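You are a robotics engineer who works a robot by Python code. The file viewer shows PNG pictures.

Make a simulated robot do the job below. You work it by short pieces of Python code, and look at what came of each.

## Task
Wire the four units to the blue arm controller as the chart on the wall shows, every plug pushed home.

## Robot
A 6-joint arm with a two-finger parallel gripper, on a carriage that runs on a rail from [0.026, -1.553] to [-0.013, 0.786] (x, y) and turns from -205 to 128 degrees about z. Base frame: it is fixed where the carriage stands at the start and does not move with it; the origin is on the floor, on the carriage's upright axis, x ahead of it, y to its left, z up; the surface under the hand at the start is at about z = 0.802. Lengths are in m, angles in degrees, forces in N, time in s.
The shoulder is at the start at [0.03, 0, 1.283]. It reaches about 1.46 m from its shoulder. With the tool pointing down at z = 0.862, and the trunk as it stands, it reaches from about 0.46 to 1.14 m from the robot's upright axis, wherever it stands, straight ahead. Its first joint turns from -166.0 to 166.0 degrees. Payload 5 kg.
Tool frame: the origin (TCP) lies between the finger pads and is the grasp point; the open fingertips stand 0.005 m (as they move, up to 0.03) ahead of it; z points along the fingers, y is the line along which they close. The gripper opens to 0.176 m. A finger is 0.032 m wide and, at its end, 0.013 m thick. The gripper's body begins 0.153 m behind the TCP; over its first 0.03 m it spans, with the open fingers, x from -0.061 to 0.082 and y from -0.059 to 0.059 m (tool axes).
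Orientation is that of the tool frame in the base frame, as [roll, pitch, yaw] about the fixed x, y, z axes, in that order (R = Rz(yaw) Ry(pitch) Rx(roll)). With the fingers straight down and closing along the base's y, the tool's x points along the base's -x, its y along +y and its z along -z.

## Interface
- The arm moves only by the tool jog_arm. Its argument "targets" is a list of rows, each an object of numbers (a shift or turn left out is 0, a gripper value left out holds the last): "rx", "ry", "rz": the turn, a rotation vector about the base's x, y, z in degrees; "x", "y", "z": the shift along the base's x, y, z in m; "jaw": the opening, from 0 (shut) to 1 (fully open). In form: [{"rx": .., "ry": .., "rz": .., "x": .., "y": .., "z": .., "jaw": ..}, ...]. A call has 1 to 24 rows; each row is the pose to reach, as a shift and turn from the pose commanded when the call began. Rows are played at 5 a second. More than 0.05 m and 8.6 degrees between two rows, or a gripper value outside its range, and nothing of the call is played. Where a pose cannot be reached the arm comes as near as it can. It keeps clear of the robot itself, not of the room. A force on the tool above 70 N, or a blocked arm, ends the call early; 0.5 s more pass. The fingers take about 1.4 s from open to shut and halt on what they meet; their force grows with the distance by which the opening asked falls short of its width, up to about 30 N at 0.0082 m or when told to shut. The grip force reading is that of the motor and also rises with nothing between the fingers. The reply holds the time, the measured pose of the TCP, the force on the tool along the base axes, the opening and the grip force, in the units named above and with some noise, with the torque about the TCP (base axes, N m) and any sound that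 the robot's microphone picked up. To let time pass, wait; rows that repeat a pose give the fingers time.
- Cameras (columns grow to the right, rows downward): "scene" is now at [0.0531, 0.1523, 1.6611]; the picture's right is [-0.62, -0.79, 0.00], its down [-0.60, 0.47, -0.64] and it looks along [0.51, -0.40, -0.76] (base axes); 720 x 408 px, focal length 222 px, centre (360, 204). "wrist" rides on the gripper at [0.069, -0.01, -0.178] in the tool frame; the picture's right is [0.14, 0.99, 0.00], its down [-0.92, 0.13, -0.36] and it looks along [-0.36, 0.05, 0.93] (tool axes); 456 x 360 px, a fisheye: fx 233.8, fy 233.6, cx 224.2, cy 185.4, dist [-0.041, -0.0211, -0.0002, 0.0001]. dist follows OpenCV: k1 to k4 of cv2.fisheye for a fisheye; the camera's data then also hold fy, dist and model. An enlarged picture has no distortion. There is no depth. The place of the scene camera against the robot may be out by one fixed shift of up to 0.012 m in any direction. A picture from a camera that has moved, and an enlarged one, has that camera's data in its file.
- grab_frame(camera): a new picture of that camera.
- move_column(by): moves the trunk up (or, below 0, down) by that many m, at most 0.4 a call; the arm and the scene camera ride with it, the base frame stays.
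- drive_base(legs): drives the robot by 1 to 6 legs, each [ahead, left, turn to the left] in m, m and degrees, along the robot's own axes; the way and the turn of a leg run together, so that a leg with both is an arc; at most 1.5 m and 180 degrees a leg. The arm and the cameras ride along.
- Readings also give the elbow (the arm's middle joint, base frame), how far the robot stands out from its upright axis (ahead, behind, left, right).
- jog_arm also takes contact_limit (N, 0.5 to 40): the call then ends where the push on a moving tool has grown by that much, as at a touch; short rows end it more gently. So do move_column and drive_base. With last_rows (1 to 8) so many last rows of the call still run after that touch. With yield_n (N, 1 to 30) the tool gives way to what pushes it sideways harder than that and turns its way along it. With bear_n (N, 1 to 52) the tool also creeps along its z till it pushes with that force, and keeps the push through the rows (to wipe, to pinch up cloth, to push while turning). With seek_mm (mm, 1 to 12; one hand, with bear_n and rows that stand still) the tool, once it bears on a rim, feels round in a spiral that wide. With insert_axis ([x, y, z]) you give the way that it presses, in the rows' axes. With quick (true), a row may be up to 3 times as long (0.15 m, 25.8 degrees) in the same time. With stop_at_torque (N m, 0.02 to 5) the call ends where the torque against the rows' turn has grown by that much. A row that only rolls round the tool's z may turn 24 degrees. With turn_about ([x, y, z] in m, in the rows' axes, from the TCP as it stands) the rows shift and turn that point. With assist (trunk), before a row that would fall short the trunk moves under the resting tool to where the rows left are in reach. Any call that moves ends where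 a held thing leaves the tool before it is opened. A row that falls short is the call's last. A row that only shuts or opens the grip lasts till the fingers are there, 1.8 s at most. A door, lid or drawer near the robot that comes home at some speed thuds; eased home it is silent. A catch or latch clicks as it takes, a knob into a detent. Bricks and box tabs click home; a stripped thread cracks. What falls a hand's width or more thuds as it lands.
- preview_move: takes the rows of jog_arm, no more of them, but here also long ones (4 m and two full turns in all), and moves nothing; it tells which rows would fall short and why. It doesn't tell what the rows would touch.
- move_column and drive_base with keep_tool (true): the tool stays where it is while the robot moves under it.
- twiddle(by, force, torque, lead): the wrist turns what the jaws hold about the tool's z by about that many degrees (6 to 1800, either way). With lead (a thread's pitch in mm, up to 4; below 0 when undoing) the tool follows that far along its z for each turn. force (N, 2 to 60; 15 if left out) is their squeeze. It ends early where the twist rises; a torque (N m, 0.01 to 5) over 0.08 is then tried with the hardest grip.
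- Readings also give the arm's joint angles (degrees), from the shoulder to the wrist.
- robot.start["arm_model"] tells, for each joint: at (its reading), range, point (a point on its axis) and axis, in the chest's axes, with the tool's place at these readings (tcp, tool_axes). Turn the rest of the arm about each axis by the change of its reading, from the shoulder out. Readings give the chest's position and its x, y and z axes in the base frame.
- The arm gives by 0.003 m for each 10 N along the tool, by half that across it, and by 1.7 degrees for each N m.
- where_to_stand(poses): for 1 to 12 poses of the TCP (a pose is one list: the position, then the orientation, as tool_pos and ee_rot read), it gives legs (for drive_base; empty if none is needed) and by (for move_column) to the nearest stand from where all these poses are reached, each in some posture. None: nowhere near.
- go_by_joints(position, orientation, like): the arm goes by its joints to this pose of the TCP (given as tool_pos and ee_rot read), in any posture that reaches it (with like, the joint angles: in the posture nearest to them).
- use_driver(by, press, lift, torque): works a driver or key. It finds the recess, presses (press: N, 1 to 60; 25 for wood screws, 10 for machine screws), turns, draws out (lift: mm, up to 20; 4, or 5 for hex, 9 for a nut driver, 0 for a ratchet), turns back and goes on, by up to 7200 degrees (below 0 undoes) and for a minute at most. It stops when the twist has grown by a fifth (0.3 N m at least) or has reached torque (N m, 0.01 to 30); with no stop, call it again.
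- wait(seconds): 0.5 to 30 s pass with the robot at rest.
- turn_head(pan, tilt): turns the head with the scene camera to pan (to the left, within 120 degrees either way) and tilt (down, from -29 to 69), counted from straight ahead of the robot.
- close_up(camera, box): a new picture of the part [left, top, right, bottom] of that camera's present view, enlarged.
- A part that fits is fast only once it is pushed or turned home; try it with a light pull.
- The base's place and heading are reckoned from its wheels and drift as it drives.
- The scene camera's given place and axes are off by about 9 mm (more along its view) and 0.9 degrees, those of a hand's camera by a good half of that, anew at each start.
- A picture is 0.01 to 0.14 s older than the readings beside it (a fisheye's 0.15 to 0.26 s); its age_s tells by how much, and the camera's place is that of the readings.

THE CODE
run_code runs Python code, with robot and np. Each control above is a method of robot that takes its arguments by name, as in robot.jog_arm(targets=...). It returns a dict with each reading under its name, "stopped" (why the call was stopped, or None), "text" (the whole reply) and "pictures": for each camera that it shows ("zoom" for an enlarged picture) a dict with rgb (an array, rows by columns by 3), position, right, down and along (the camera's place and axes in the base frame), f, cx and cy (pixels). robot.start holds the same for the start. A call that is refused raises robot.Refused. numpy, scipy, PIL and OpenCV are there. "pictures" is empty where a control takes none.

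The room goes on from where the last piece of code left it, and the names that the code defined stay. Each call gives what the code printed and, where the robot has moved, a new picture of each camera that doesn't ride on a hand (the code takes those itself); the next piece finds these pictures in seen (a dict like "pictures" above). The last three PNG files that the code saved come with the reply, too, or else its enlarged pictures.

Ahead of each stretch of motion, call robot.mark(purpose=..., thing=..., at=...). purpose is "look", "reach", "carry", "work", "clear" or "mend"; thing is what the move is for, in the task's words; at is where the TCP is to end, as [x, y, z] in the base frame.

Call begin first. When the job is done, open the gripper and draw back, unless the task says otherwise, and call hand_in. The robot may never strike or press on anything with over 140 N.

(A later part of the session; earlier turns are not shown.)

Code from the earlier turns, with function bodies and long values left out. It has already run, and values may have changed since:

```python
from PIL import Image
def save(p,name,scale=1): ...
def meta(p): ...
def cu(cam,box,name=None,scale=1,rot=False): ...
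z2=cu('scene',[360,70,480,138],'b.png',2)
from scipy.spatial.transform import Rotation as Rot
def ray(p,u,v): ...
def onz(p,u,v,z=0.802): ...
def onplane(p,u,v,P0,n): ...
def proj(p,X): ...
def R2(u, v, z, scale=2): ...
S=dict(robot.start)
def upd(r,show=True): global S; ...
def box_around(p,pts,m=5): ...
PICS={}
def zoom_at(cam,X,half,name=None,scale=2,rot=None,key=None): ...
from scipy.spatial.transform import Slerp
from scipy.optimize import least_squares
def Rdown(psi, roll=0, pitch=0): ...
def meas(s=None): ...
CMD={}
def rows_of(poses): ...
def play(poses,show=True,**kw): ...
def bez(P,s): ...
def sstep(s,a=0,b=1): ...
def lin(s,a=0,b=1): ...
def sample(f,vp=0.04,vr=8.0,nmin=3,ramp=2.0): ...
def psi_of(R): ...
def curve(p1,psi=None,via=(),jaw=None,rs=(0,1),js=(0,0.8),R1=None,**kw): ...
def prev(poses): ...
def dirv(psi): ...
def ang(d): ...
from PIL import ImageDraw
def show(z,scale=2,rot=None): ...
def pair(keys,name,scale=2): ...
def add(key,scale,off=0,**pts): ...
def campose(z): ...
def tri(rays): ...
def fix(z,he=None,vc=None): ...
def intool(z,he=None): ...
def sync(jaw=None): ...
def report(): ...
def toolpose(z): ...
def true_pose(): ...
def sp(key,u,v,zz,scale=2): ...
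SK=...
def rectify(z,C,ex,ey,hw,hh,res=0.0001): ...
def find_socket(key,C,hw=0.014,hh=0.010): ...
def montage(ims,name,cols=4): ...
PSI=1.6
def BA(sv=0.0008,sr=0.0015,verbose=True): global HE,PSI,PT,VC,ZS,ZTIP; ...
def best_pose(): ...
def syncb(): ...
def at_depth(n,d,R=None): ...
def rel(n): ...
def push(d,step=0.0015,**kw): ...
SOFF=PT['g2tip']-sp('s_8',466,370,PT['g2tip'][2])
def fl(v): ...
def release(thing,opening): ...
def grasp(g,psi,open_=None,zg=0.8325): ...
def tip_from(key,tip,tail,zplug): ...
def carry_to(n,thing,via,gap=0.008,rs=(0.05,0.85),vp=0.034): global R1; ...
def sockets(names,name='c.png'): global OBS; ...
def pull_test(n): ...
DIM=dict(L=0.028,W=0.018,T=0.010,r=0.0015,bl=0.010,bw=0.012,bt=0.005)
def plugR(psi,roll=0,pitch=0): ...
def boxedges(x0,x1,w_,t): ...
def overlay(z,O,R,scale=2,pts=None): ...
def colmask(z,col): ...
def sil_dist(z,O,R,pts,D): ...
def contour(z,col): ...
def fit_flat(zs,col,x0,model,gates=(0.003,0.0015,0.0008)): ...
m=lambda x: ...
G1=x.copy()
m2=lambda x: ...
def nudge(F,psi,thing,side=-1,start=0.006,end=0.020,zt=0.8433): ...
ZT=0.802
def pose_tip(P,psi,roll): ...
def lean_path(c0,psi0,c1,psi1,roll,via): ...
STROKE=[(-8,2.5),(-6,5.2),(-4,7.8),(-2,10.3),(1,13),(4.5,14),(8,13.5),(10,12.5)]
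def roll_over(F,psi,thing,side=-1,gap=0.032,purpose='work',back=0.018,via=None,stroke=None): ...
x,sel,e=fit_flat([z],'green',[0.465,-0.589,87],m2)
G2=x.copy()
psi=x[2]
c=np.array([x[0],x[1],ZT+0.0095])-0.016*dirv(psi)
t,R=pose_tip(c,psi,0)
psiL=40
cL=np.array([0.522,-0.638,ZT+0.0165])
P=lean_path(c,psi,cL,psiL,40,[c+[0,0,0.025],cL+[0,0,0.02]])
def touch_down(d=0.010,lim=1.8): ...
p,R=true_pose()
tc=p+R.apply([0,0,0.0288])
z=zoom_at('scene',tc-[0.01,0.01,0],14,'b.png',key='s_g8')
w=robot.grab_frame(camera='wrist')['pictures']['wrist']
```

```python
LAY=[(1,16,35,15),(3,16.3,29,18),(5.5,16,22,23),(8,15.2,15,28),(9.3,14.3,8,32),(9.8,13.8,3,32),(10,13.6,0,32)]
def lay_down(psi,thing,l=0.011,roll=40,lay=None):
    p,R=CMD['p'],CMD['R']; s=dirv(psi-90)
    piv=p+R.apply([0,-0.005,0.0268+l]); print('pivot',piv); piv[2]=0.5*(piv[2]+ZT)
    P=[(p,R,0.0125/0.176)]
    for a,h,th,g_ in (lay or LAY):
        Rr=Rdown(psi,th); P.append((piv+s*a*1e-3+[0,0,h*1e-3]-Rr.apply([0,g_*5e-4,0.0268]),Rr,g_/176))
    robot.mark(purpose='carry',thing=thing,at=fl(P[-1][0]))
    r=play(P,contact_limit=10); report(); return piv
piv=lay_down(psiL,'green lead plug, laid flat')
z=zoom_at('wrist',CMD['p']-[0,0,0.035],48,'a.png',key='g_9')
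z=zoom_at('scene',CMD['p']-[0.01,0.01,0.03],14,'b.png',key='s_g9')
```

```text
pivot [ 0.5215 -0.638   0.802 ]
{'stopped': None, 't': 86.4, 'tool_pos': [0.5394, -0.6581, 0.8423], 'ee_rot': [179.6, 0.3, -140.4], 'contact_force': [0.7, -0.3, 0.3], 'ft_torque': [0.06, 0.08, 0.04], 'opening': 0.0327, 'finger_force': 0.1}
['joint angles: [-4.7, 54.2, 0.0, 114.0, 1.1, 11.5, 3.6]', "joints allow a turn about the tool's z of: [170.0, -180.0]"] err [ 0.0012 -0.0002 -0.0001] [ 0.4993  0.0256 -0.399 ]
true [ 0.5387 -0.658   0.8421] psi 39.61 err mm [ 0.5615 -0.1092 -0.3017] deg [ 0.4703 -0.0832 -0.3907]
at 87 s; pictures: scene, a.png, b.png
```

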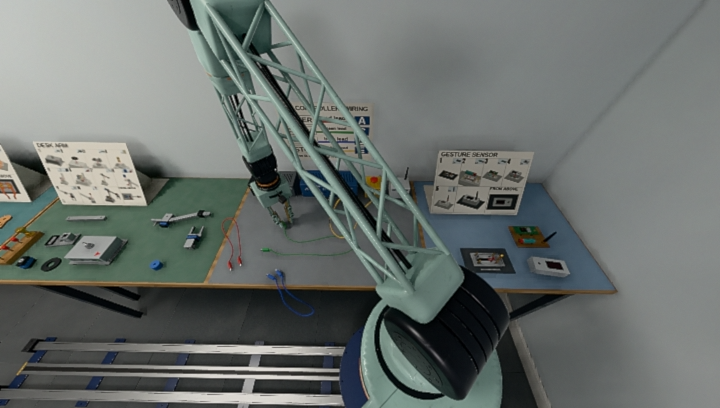

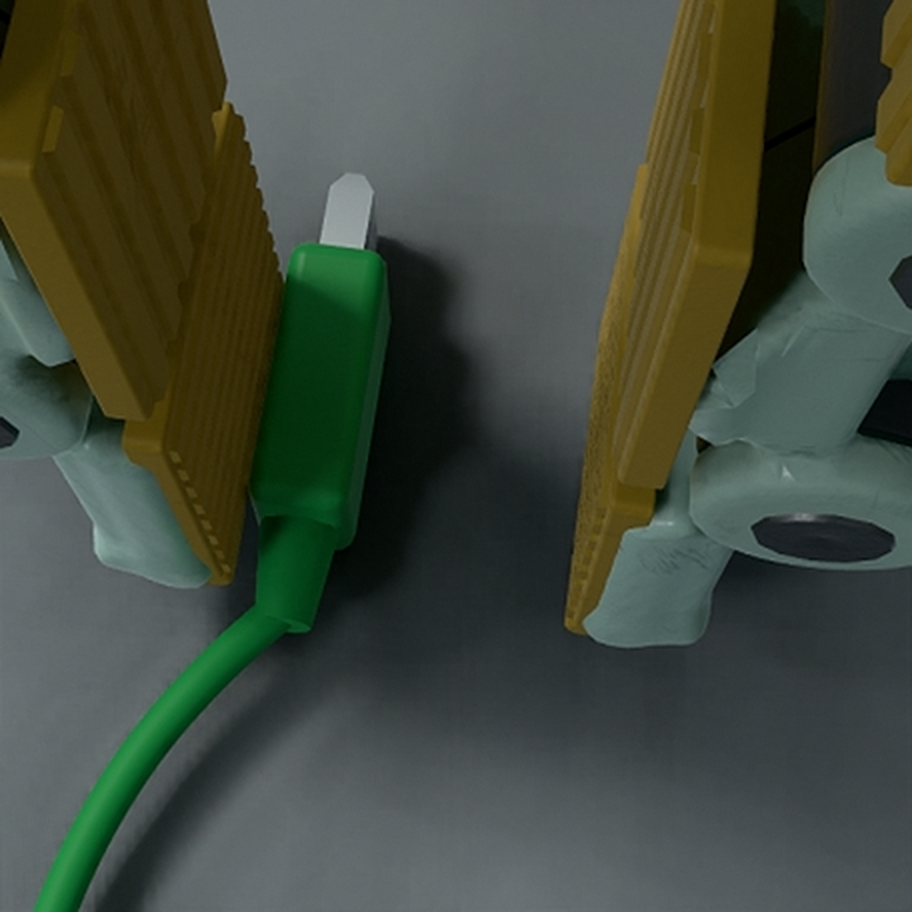

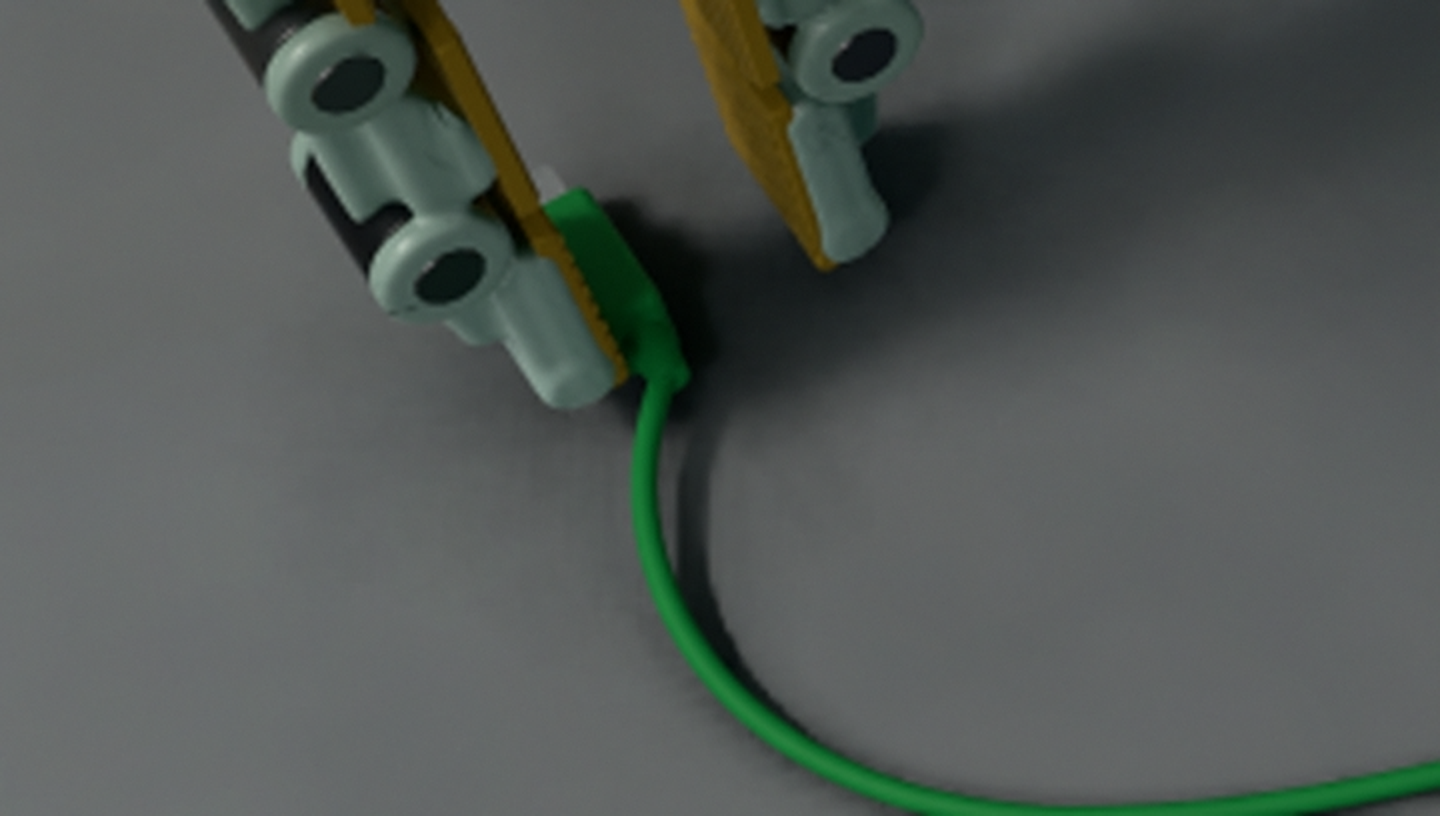

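```python
sockets(['CAM','POW','A','B','C','D'],'d.png'); BA(verbose=False); syncb()
z=fix(PICS['g_9']); m3=lambda x:(np.r_[x[:2],G1[2]],plugR(x[2],x[3]),DIM)
x,sel,e=fit_flat([z],'green',[0.5455,-0.639,40],m2); print(x,e,CMD['p']); G2=x.copy()
print(fit_flat([z],'green',[*x,90],m3)[0])
psi=x[2]; c=np.array([x[0],x[1],ZT+0.0092])-0.015*dirv(psi)
t,R=pose_tip(c,psi,0)
robot.mark(purpose='mend',thing='green lead plug, still on edge',at=fl(t))
P=curve(t,psi,jaw=0.020/0.176,js=(0.3,1),nmin=3)+[(t,R,0.007/0.176)]
r=play(P); report()
assert 0.009<S['opening']<0.011
cL=c.copy(); cL[2]=ZT+0.015; psiL=psi
r=play(lean_path(c,psi,cL,psiL,37,[c+[0,0,0.012],cL+[0,0,0.006]]))
r=touch_down()
p,R=true_pose(); tc=p+R.apply([0,0,0.0288])
z=zoom_at('wrist',tc,40,'a.png',key='g_10')
z=zoom_at('scene',tc-[0.01,0.01,0],12,'b.png',key='s_g10')
```

```text
HE mm [-4.1418 -3.4323  3.9748] deg [-0.2243 -0.2472 -0.0116] sd [0.4379 0.3035 1.1637] [0.0577 0.0739 0.0883] 
ztip 0.0287 dz -0.0001 line [0.7154 0.0204 0.8411] psi 1.17 sd [0.0005 0.0016 0.0012] cost 53.5 103
79.6 [-0.1367  0.5898 -0.593 ] [0.0356 0.03   0.0139]
[ 0.5469 -0.6371 39.124 ] 0.09371011264543702 [ 0.5387 -0.658   0.8421]
[ 0.547  -0.6385 40.0254 76.9084]
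{'stopped': None, 't': 88.0, 'tool_pos': [0.5353, -0.6464, 0.8408], 'ee_rot': [-179.7, -0.1, -140.9], 'contact_force': [0.2, 0.5, 0.0], 'ft_torque': [-0.03, 0.01, -0.03], 'opening': 0.01, 'finger_force': 8.1}
['joint angles: [-5.9, 54.6, 0.0, 112.8, -1.4, 12.8, 7.7]', "joints allow a turn about the tool's z of: [160.0, -180.0]"] err [0.     0.0002 0.0008] [-0.2959 -0.1117 -0.0237]
true [ 0.5357 -0.6455  0.8407] psi 39.13 err mm [0.3831 1.0638 0.6623] deg [-0.2819 -0.0892  0.0034]
{'stopped': None, 't': 90.3, 'tool_pos': [0.5454, -0.6597, 0.8396], 'ee_rot': [143.2, 0.0, -140.3], 'contact_force': [-0.1, 0.8, -0.3], 'ft_torque': [0.01, -0.04, -0.02], 'opening': 0.01, 'finger_force': 8.7}
['joint angles: [11.9, 60.5, 0.0, 109.8, 66.4, 39.7, -75.2]', "joints allow a turn about the tool's z of: [240.0, -90.0]"] err [-0.0008  0.0003 -0.0004] [-0.1545 -0.127   0.576 ]
{'stopped': "stopped in row 5: the force on the tool changed by as much as was asked; the commanded pose now lies on the row's line, as far along as the tool got", 't': 91.8, 'tool_pos': [0.5454, -0.6585, 0.8356], 'ee_rot': [143.1, 0.0, -140.3], 'contact_force': [-0.1, 0.2, 0.9], 'ft_torque': [0.0, 0.0, 0.01], 'opening': 0.01, 'finger_force': 8.6}
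['joint angles: [12.0, 60.9, 0.0, 109.6, 66.7, 39.7, -75.5]', "joints allow a turn about the tool's z of: [240.0, -90.0]", "stopped in row 5: the force on the tool changed by as much as was asked; the commanded pose now lies on the row's line, as far along as the tool got"] err [-0.0008  0.0015  0.0056] [-0.0773 -0.0635  0.576 ]
tip centre [ 0.5347 -0.6461  0.813 ]
at 92 s; pictures: scene, a.png, b.png
```

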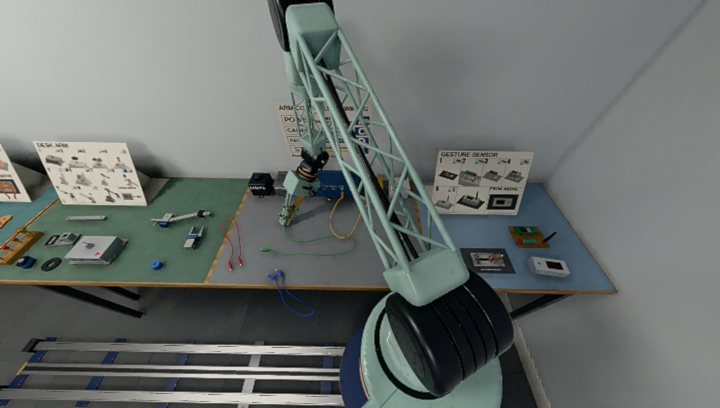

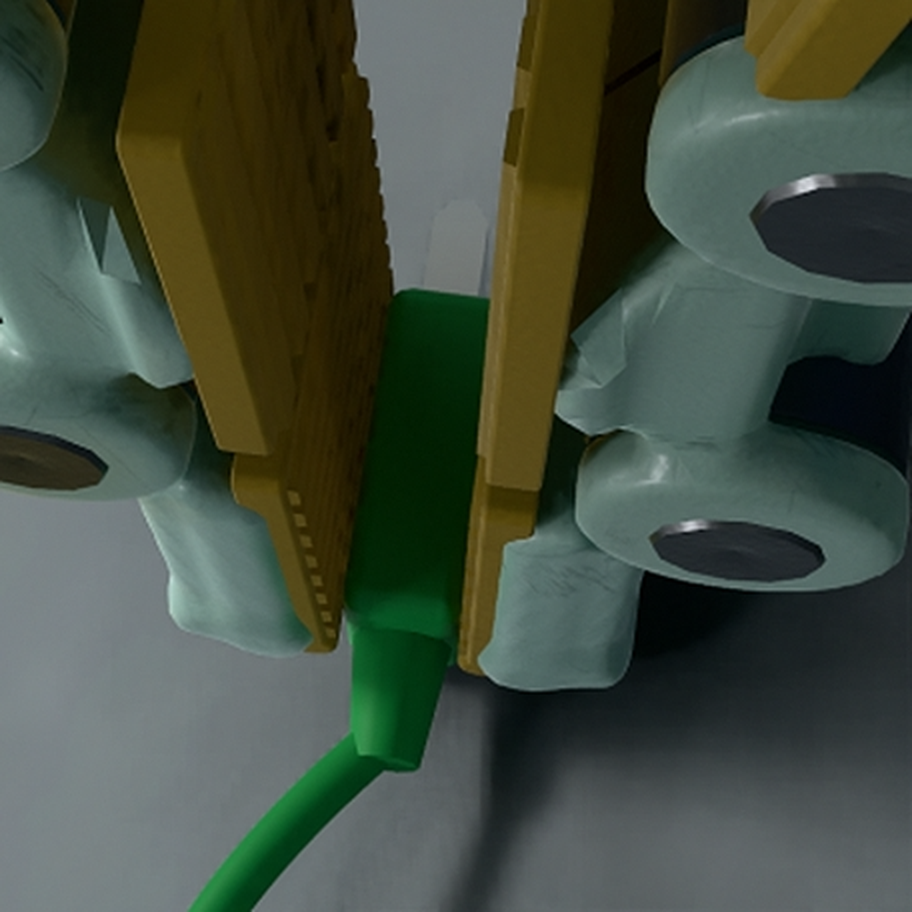

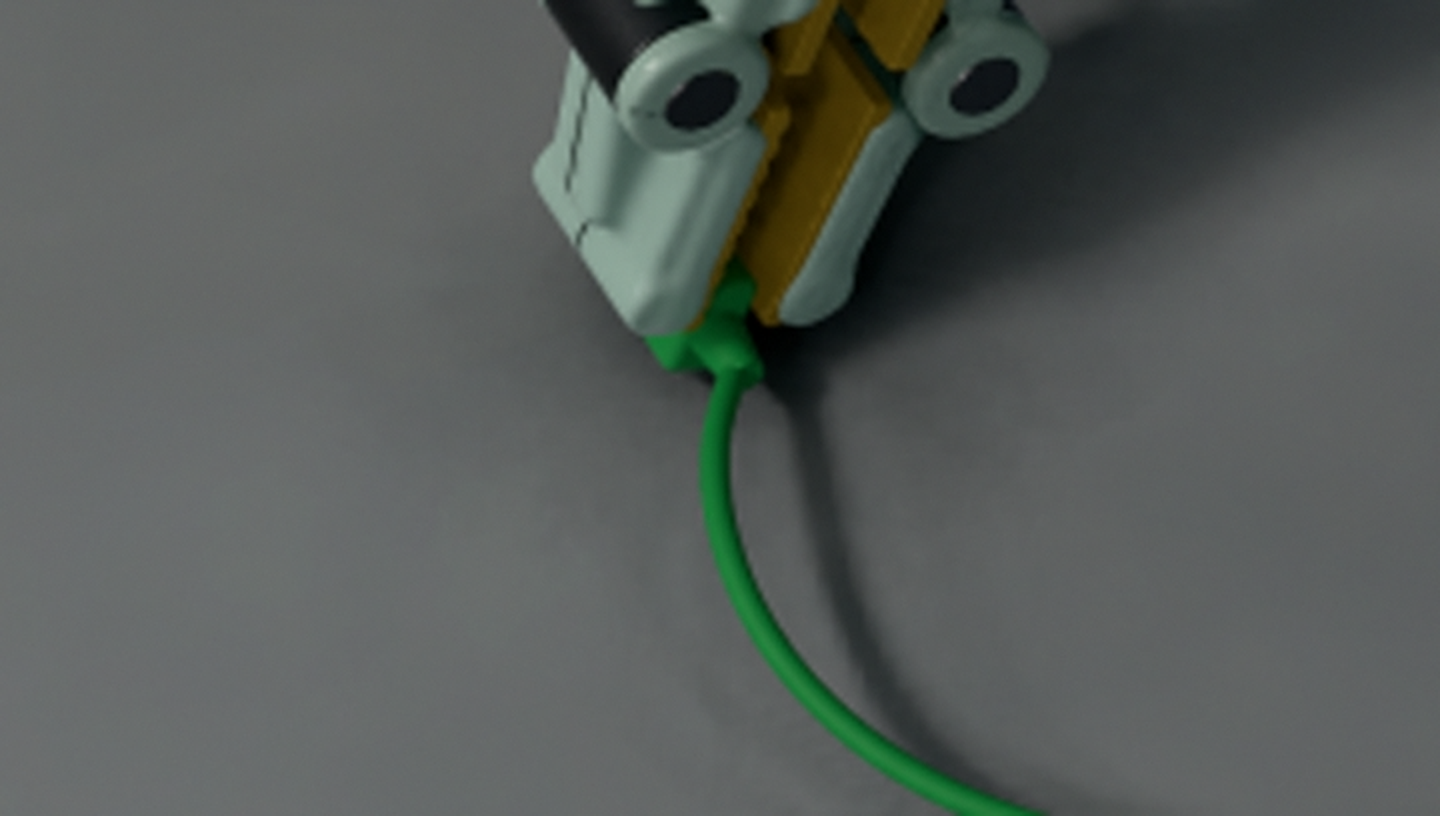

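```python
s=dirv(psiL-90); p=CMD['p'].copy(); R=CMD['R']
q=p+0.001*s-[0,0,0.0017]
robot.mark(purpose='mend',thing='green lead plug, laid flat',at=fl(q+0.009*s))
r=play([(q,R,None),(q,R,0.0128/0.176),(q+0.002*s,R,None),(q+0.004*s,R,None)]); report()
p,R=true_pose(); tc=p+R.apply([0,0,0.0288]); print(tc)
z=zoom_at('wrist',tc,40,'a.png',key='g_11')
z=zoom_at('scene',tc-[0.01,0.01,0],12,'b.png',key='s_g11')
```

```text
{'stopped': None, 't': 92.8, 'tool_pos': [0.5486, -0.6623, 0.8363], 'ee_rot': [143.2, 0.1, -140.5], 'contact_force': [0.1, -0.6, -0.1], 'ft_torque': [-0.01, 0.0, 0.04], 'opening': 0.0124, 'finger_force': 0.1}
['joint angles: [12.3, 61.0, 0.0, 109.4, 66.3, 39.8, -75.4]', "joints allow a turn about the tool's z of: [240.0, -90.0]"] err [-0.0002  0.001   0.002 ] [ 0.0185 -0.0392 -0.1219]
true [ 0.5493 -0.6622  0.8354] psi 39.45 err mm [0.4437 1.0759 1.0515] deg [ 0.0563 -0.0807 -0.1746]
[ 0.5384 -0.6488  0.8123]
at 93 s; pictures: scene, a.png, b.png
```

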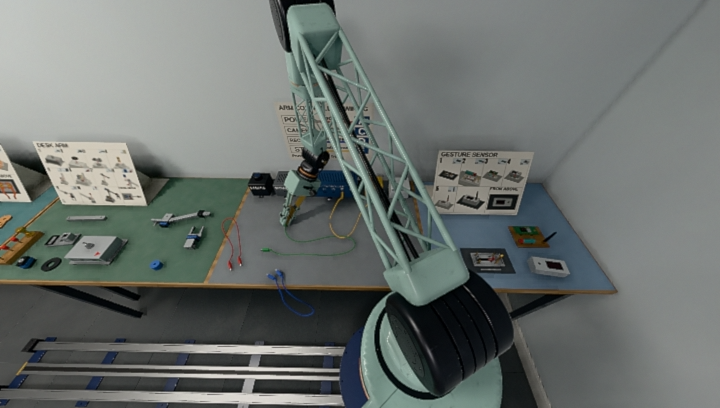

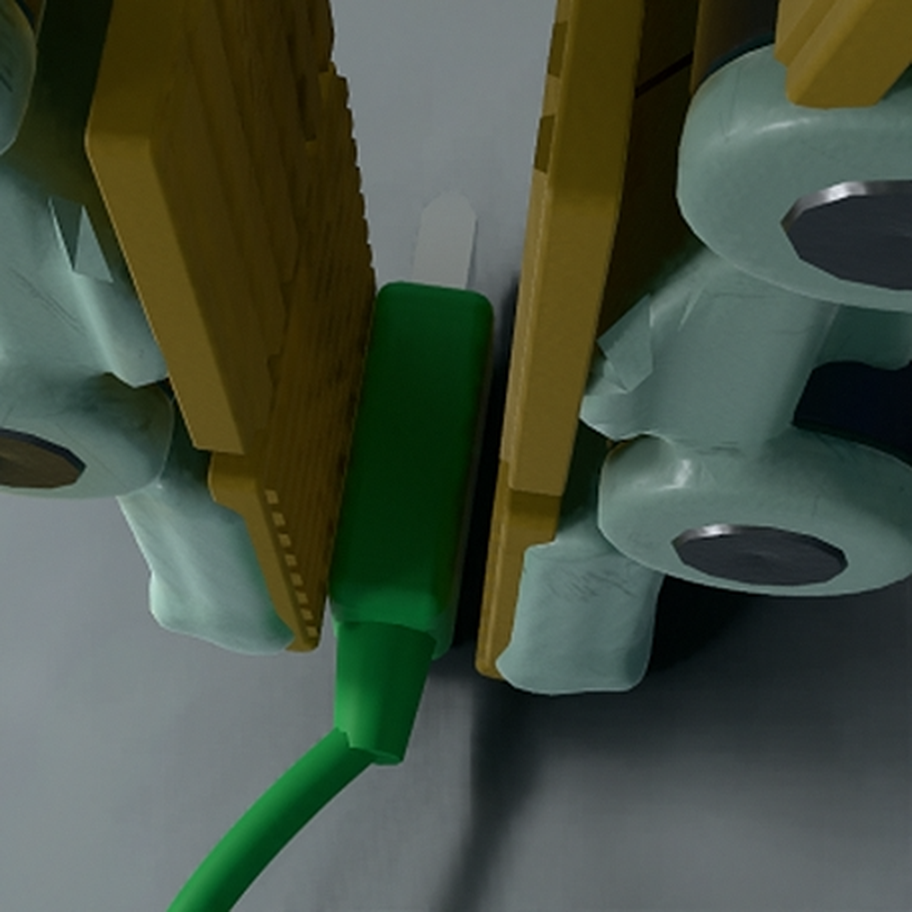

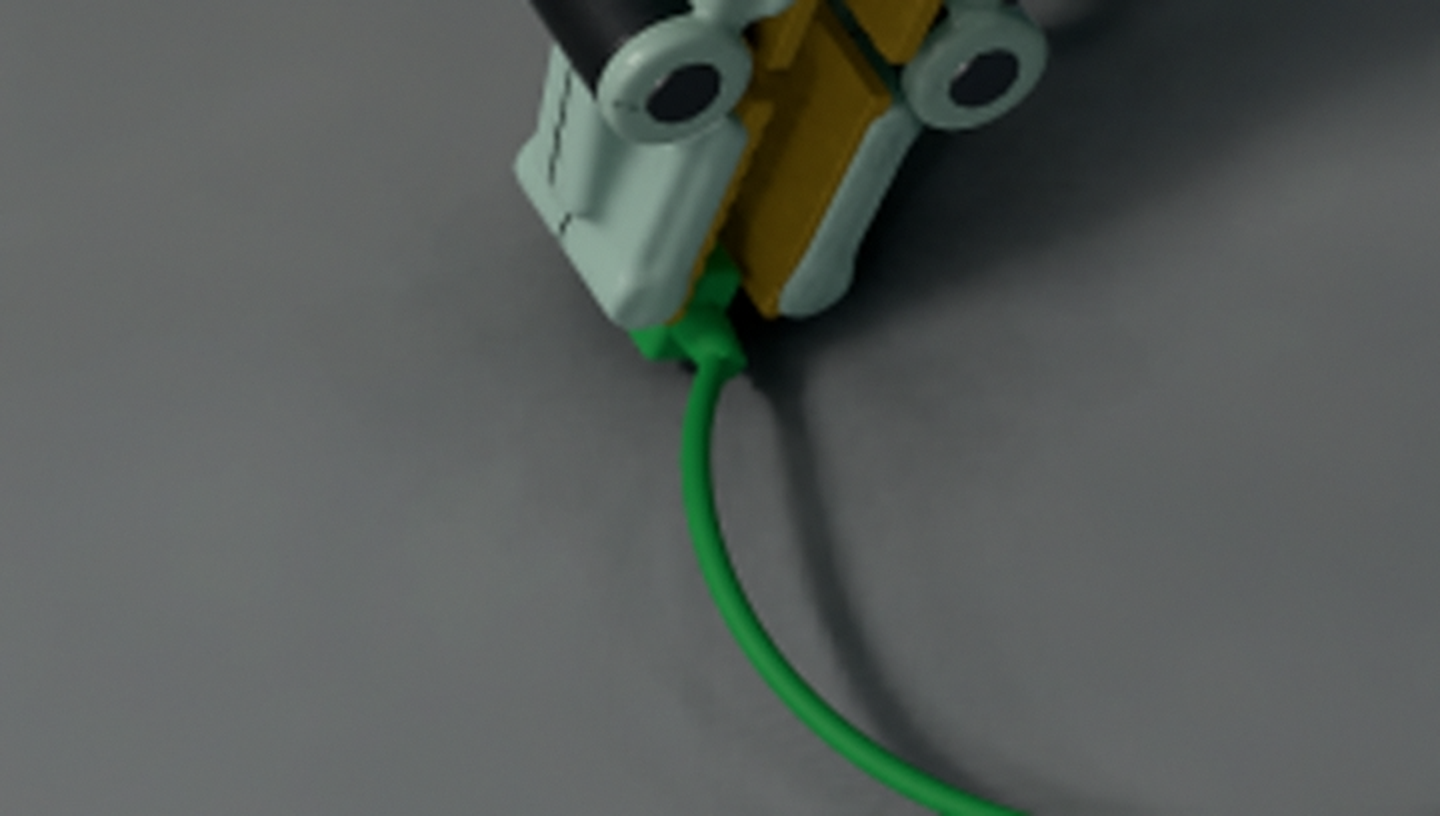

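```python
z=zoom_at('wrist',[0.40,-0.605,0.811],24,None,key='g1_chk'); z=fix(z)
x,sel,e=fit_flat([z],'green',[G1[0],G1[1],G1[3]],m2,gates=(0.005,0.003,0.0015,0.0008)); print(x,e)
x,sel,e=fit_flat([z],'green',[*x,90],m3); print(x,e)
overlay(z,*m3(x)[:2]).save('a.png')
z=zoom_at('scene',[0.47,-0.76,0.81],36,'b.png',key='s_g12')
w=robot.grab_frame(camera='wrist')['pictures']['wrist']; save(w,'w.png',2)
```

```text
[ 0.3994 -0.5916 94.9635] 0.20744686880701854
[ 0.3998 -0.5919 93.8758 94.6344] 0.07449213570086917
at 93 s; pictures: a.png, b.png, w.png
```

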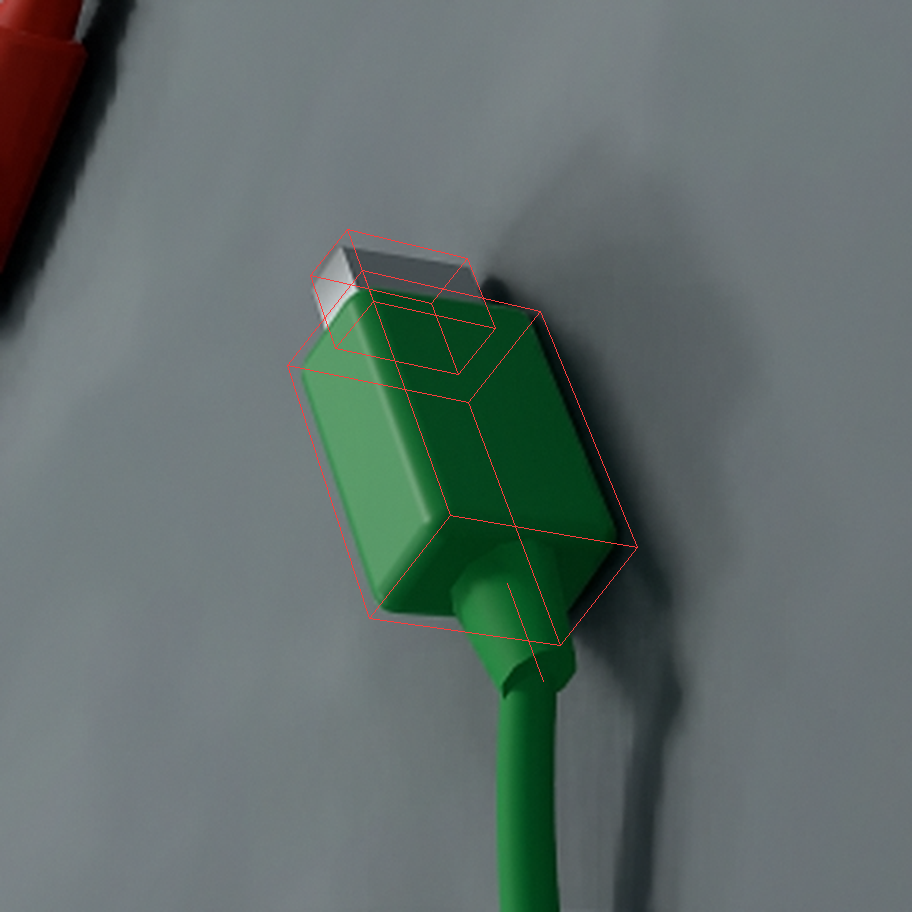

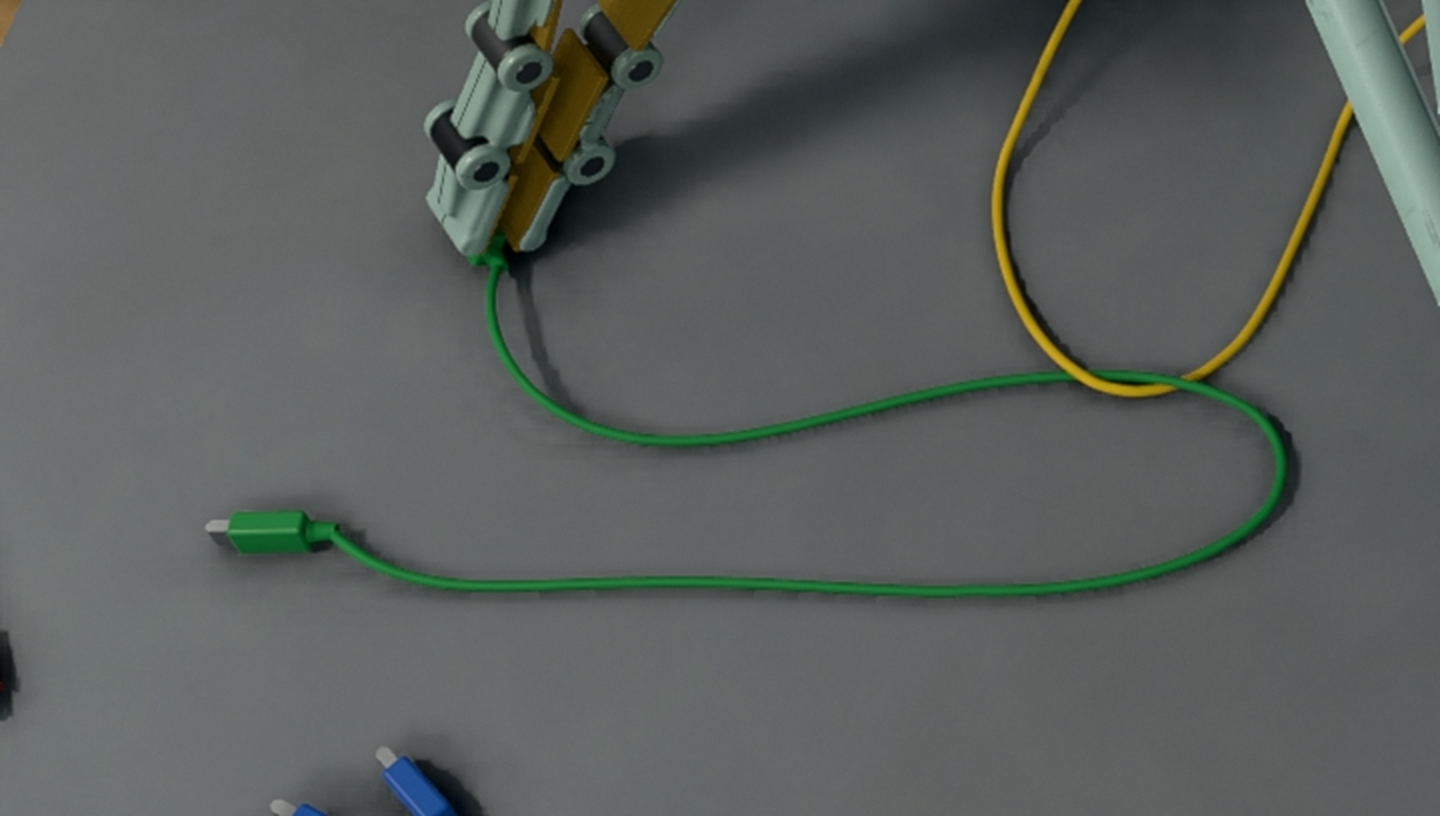

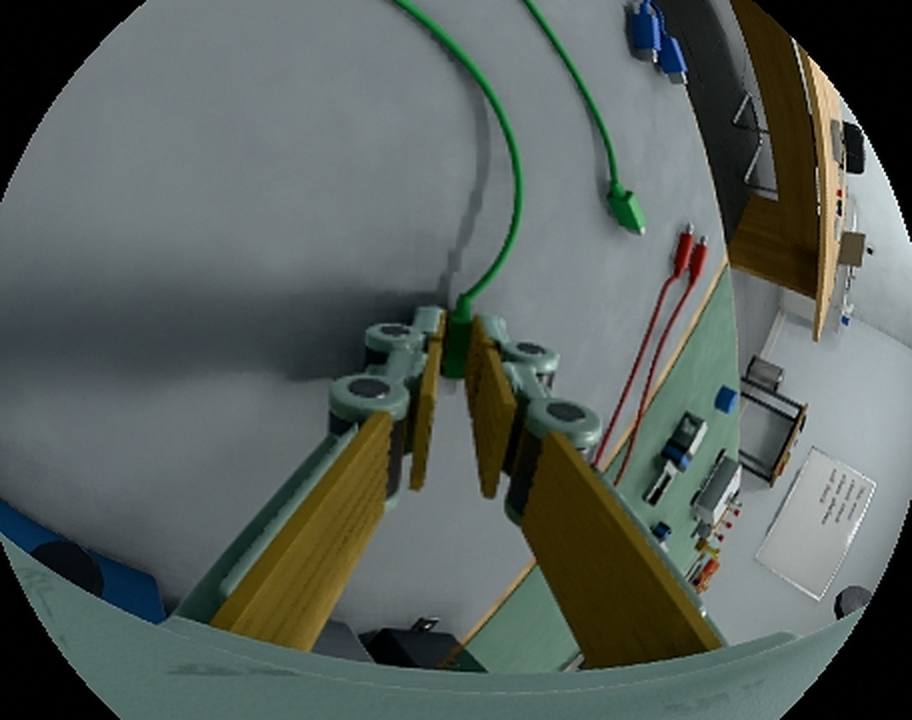

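```python
p,R=true_pose()
z=zoom_at('scene',p+R.apply([0,0,-0.17]),48,None,key='s_body')
zz={**z,'position':z['position']+SOFF}
im=show(z); d=ImageDraw.Draw(im)
V=np.array([[x,y,h] for x in(-.061,.061) for y in(-.059,.059) for h in(-.153,-.25)])
for i in range(8):
    for j in range(i):
        if np.sum(V[i]!=V[j])==1: d.line([tuple(proj(zz,p+R.apply(v))*2) for v in (V[i],V[j])],fill=(255,0,0))
d.line([tuple(proj(zz,p+R.apply(v))*2) for v in ([0,0,0.0288],[0,0,-0.333])],fill=(255,255,0))
im.save('a.png')
p,R=meas(robot.start); im=Image.fromarray(z2['rgb']).resize((1440,816),Image.LANCZOS); d=ImageDraw.Draw(im)
zz={**z2,'position':z2['position']+[-0.003,0.013,0]}
for i in range(8):
    for j in range(i):
        if np.sum(V[i]!=V[j])==1: d.line([tuple(proj(zz,p+R.apply(v))*2) for v in (V[i],V[j])],fill=(255,0,0))
im.save('b.png')
z=zoom_at('scene',[0.25,-0.70,0.68],32,'c.png',key='s_blue')
```

```text
at 93 s; pictures: a.png, b.png, c.png
```

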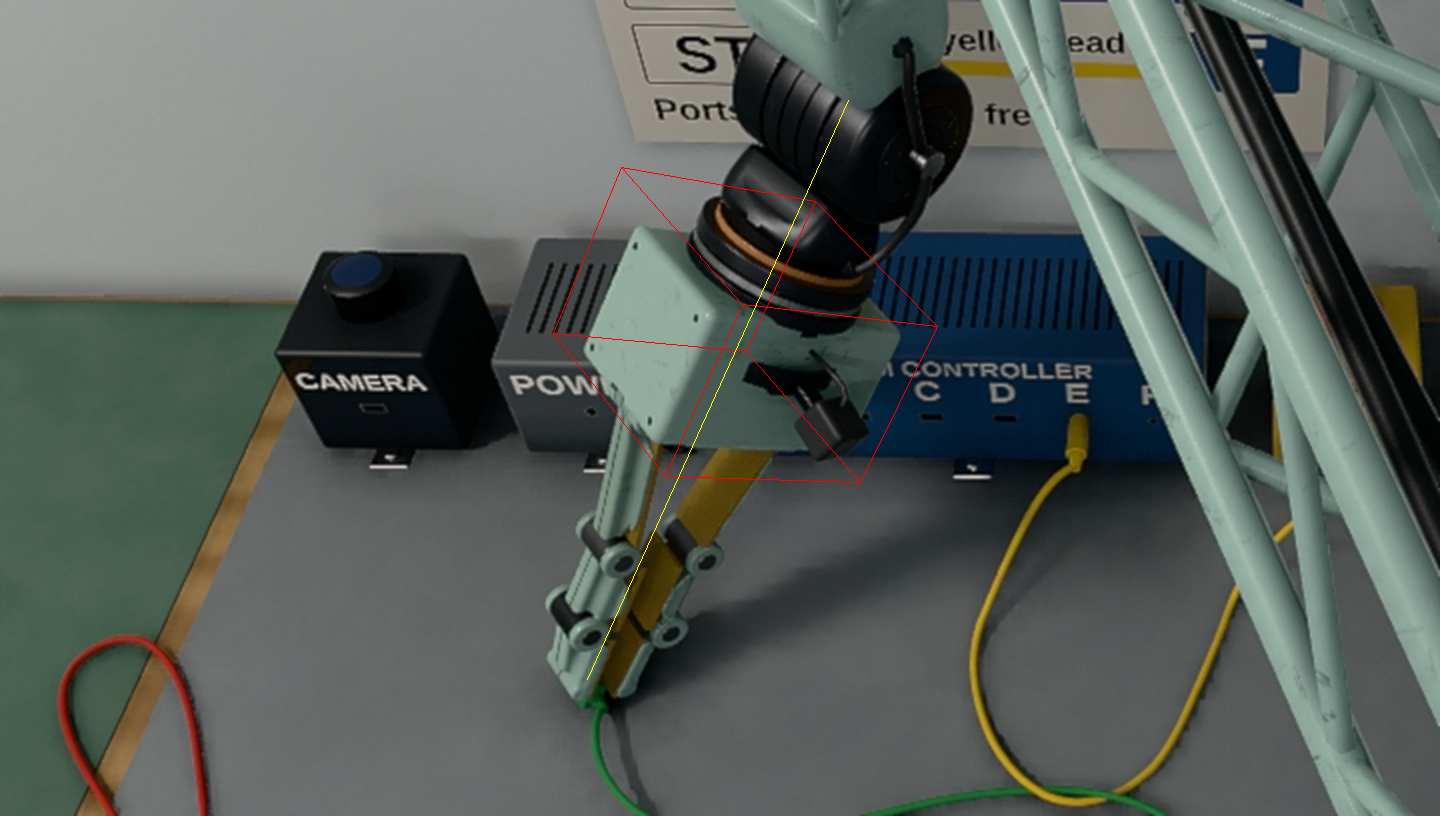

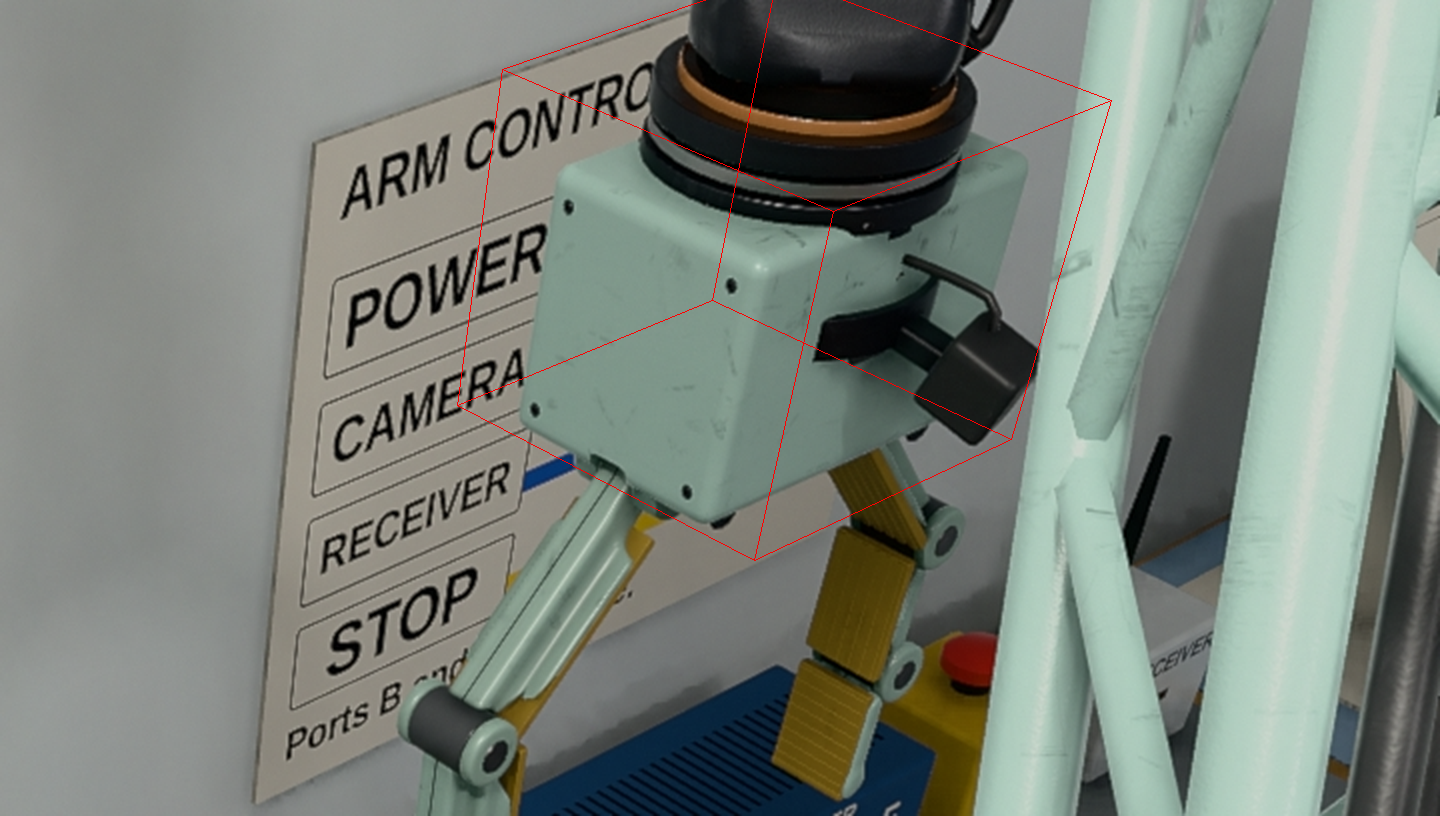

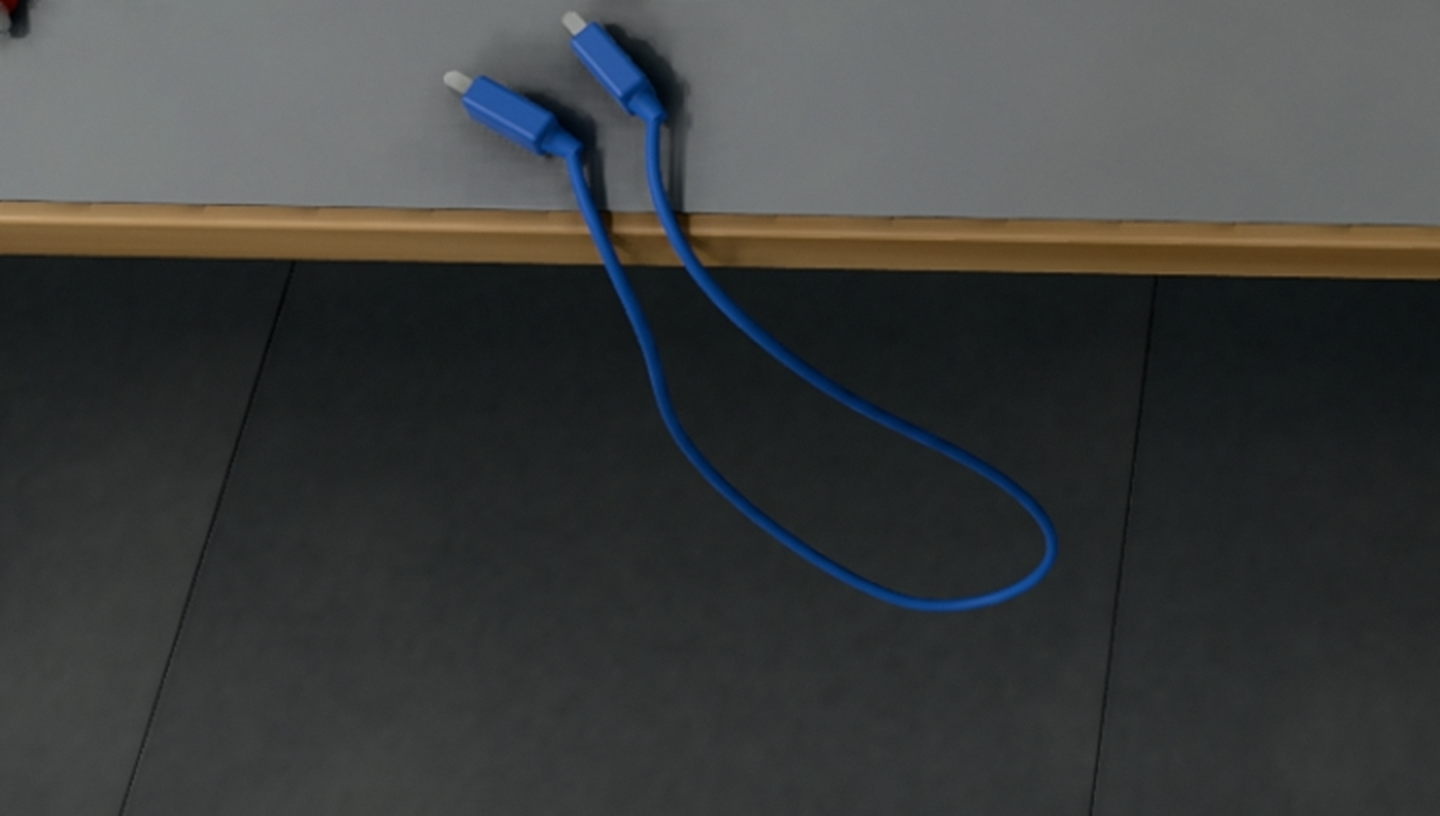

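```python
AM=robot.start['arm_model']; JI=[0,1,3,4,5,6]
def fk(q,full=False):
    R=np.eye(3); t=np.zeros(3); pts=[]
    for i,a in zip(JI,q):
        ax=np.array(AM['axis'][i]); ax=ax/np.linalg.norm(ax); pt=np.array(AM['point'][i]); pts.append(R@pt+t)
        Ri=Rot.from_rotvec(ax*np.radians(a-AM['at'][i])).as_matrix(); t=t+R@(pt-Ri@pt); R=R@Ri
    C=np.array(S['chest axes']).T; c=np.array(S['chest position'])
    out=c+C@(R@np.array(AM['tcp'])+t),Rot.from_matrix(C@R@np.array(AM['tool_axes']).T)
    return (*out,[c+C@p for p in pts]) if full else out
def qnow(): return np.array(S['joint angles'])[JI]
def ik(p,R,q0):
    def res(q):
        a,b=fk(q); return np.r_[(a-p)*1000,(b*R.inv()).as_rotvec(degrees=True)*3,(q-q0)*0.003]
    return least_squares(res,q0).x
def jpath(P,q=None,every=1):
    q=qnow() if q is None else q; out=[]
    for p,R,_ in P: q=ik(np.array(p),R,q); out.append(q)
    out=np.array(out); print(np.round(out[::-1][::every][::-1]).astype(int)); return out
print(fk(qnow())[0],S['tool_pos'])
FL=Rot.from_matrix(np.diag([-1.,1,-1]))
def Rg(psi,rho,phi,beta): return Rot.from_euler('ZXY',[psi,rho,-phi],degrees=True)*Rot.from_euler('x',beta,degrees=True)*FL
def grip_in_plug(phi,beta,o=0.008,shift=0.0):
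    # TCP in the upright plug's frame (origin: centre of the front face). beta>0: right pad's edge bears on the plug
    f=np.radians(phi); b=np.radians(abs(beta)); sg=np.sign(beta)
    zz=np.array([np.sin(f),0,-np.cos(f)]); e=np.array([np.cos(f),0,np.sin(f)])
    K=np.array([-0.028,-0.005*sg,0.0088]); E0=K+o*zz+(0.0155-o*np.tan(f)-0.0055+shift)*e
    g_=0.010*np.cos(b)+o*np.sin(b)
    return E0-Rg(0,0,phi,beta).apply([0,-sg*g_/2,0.0268]),g_,E0+0.016*e,E0-0.016*e
PHI=38; BETA=10.5
print(grip_in_plug(PHI,BETA))
def hand_for(F,psi,rho,phi=None,beta=None,Tg=None):
    phi=PHI if phi is None else phi; beta=BETA if beta is None else beta
    Tg=grip_in_plug(phi,beta)[0] if Tg is None else Tg
    return np.array(F)+Rot.from_euler('ZX',[psi,rho],degrees=True).apply(Tg),Rg(psi,rho,phi,beta)
def hand_pts(g_=0.012):
    th=np.linspace(0,2*np.pi,24,endpoint=False); D={}
    D['body']=np.array([[0.061*np.cos(t),0.060*np.sin(t),z] for t in th for z in(-0.153,-0.195,-0.24)]+[[x,y,z] for x in(-.045,.045) for y in(-.059,.059) for z in(-.153,-.24)])
    D['cam']=np.array([[x,y,z] for x in(.055,.095) for y in(-.03,.01) for z in(-.165,-.215)])
    D['wrist']=np.array([[0.07*np.cos(t),0.07*np.sin(t),z] for t in th for z in(-0.29,-0.333,-0.38)])
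    D['finger']=np.array([[x*w_,s*(g_/2+y),z] for x in(-1,1) for s in(-1,1) for w_,y,z in[(.016,0,.027),(.016,.013,.028),(.019,.028,-.008),(.02,.03,-.05),(.018,.03,-.1)]])
    return D
def clearance(P):
    out={}
    for p,R,_ in P:
        for k,V in hand_pts().items():
            W=p+R.apply(V); tb=W[:,2].min()-0.802
            dx=0.7154-0.0204*(W[:,1]+0.85)-W[:,0]; bx=np.maximum(dx,W[:,2]-0.892).min(); wl=0.83-W[:,0].max()
            out[k]=np.minimum(out.get(k,[9,9,9]),[tb,bx,wl])
    print({k:(v*1e3).round().tolist() for k,v in out.items()},'(table, boxes, wall mm)')
F=np.array([0.545,-0.634,0.811])
P=[(*pose_tip(F,39,37-37*s),None) for s in np.linspace(0,1,6)[1:]]+[(*hand_for(F,39,0,PHI*s,-0.01-3*np.sin(np.pi*s)+BETA*sstep(s,0.5,1)),None) for s in np.linspace(0,1,7)[1:]]
Q=jpath(P)
P2=[(*hand_for(bez([F,F+[0,0,.1],SK['C']+[-.1,0,.06],SK['C']],s),39*(1-s)+PSI*s,-90*s),None) for s in np.linspace(0,1,14)[1:]]
Q2=jpath(P2,Q[-1],2); clearance(P2[-1:]); clearance(P[-1:])
```

```text
[ 0.5486 -0.6635  0.8359] [0.5486, -0.6623, 0.8363]
(array([-0.037 , -0.0043,  0.0264]), np.float64(0.011290433279576725), array([-0.0075, -0.005 ,  0.0147]), array([-0.0327, -0.005 , -0.005 ]))
[[   8   59  109   64   33  -69]
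 [   5   57  110   59   26  -61]
 [   2   56  111   49   20  -48]
 [  -2   55  111   30   15  -26]
 [  -6   55  111    0   14    6]
 [  -7   54  118  -51    3   59]
 [  -8   54  123 -152   10  161]
 [  -9   54  127 -162   21  173]
 [  -8   56  132 -174   33  182]
 [  -4   58  136 -185   46  188]
 [  -1   62  138 -191   59  187]]
[[  -7   59  139 -179   56  183]
 [ -15   55  138 -153   49  169]
 [ -19   55  135 -128   47  150]
 [ -21   57  129 -106   51  130]
 [ -20   63  121  -90   59  114]
 [ -18   70  110  -80   69   99]
 [ -15   78   95  -73   81   84]]
{'body': [12.0, 81.0, 200.0], 'cam': [64.0, 177.0, 294.0], 'wrist': [27.0, 157.0, 278.0], 'finger': [11.0, 5.0, 121.0]} (table, boxes, wall mm)
{'body': [115.0, 180.0, 296.0], 'cam': [100.0, 267.0, 382.0], 'wrist': [216.0, 234.0, 349.0], 'finger': [1.0, 159.0, 278.0]} (table, boxes, wall mm)
at 93 s; pictures: none, as the robot has not moved
```

```python
TT=np.array([0,0,0.0268])
def jcurve(p1,R1,qseed,via=(),jaw=None,js=(0,0.6),rs=(0,1),vp=0.035,vr=7.5,ramp=2.0):
    # wrist joints blend evenly while the fingertips follow a smooth curve
    q0=ik(CMD['p'],CMD['R'],qnow()); q1=ik(np.array(p1),R1,np.array(qseed,float)); j0=CMD['jaw']
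    a=CMD['p']+CMD['R'].apply(TT); b=np.array(p1)+R1.apply(TT)
    ss=np.linspace(0,1,41); Rs=[]; qa=q0[:3]
    for s in ss:
        t=lin(s) if rs==(0,1) else sstep(s,*rs); qw=q0[3:]+(q1[3:]-q0[3:])*t; X=bez([a,*via,b],s)
        def res(x): p,R=fk(np.r_[x,qw]); return (p+R.apply(TT)-X)*1e3
        qa=least_squares(res,qa).x; Rs.append(fk(np.r_[qa,qw])[1])
    Rs[0]=CMD['R']; Rs[-1]=R1; sl=Slerp(ss,Rot.concatenate(Rs))
    def f(s):
        R=sl(np.clip(s,0,1)); return bez([a,*via,b],s)-R.apply(TT),R,(None if jaw is None else j0+(jaw-j0)*lin(s,*js))
    print('q0',q0.round(),'q1',q1.round())
    return sample(f,vp=vp,vr=vr,ramp=ramp)
F=np.array([0.5450,-0.6331,0.811])
p1,R1=hand_for(F,39,0); p1=p1-R1.apply([0,0,0.014]); a=CMD['p']+CMD['R'].apply(TT); b=p1+R1.apply(TT)
P=jcurve(p1,R1,[-1,62,138,-11,-59,7],via=[a+0.012*dirv(129)+[0,0,0.022],b+[0,0,0.012]],jaw=0.024/0.176,js=(0.1,0.5),rs=(0.02,1))
Q=jpath(P,every=2); clearance(P); prev(P)
```

```text
q0 [ 12.  61. 109.  66.  40. -75.] q1 [ -1.  61. 140. -11. -59.   7.]
[[  9  59 110  62  35 -71]
 [  3  55 113  53  22 -61]
 [ -3  52 117  41   8 -49]
 [ -9  52 125  26 -11 -33]
 [ -8  54 134   8 -35 -13]
 [ -4  58 139  -6 -52   1]
 [ -1  61 140 -11 -59   7]]
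{'body': [126.0, 44.0, 128.0], 'cam': [111.0, 113.0, 229.0], 'wrist': [227.0, 142.0, 76.0], 'finger': [4.0, 96.0, 213.0]} (table, boxes, wall mm)
14 every row is in reach
at 93 s; pictures: scene
```

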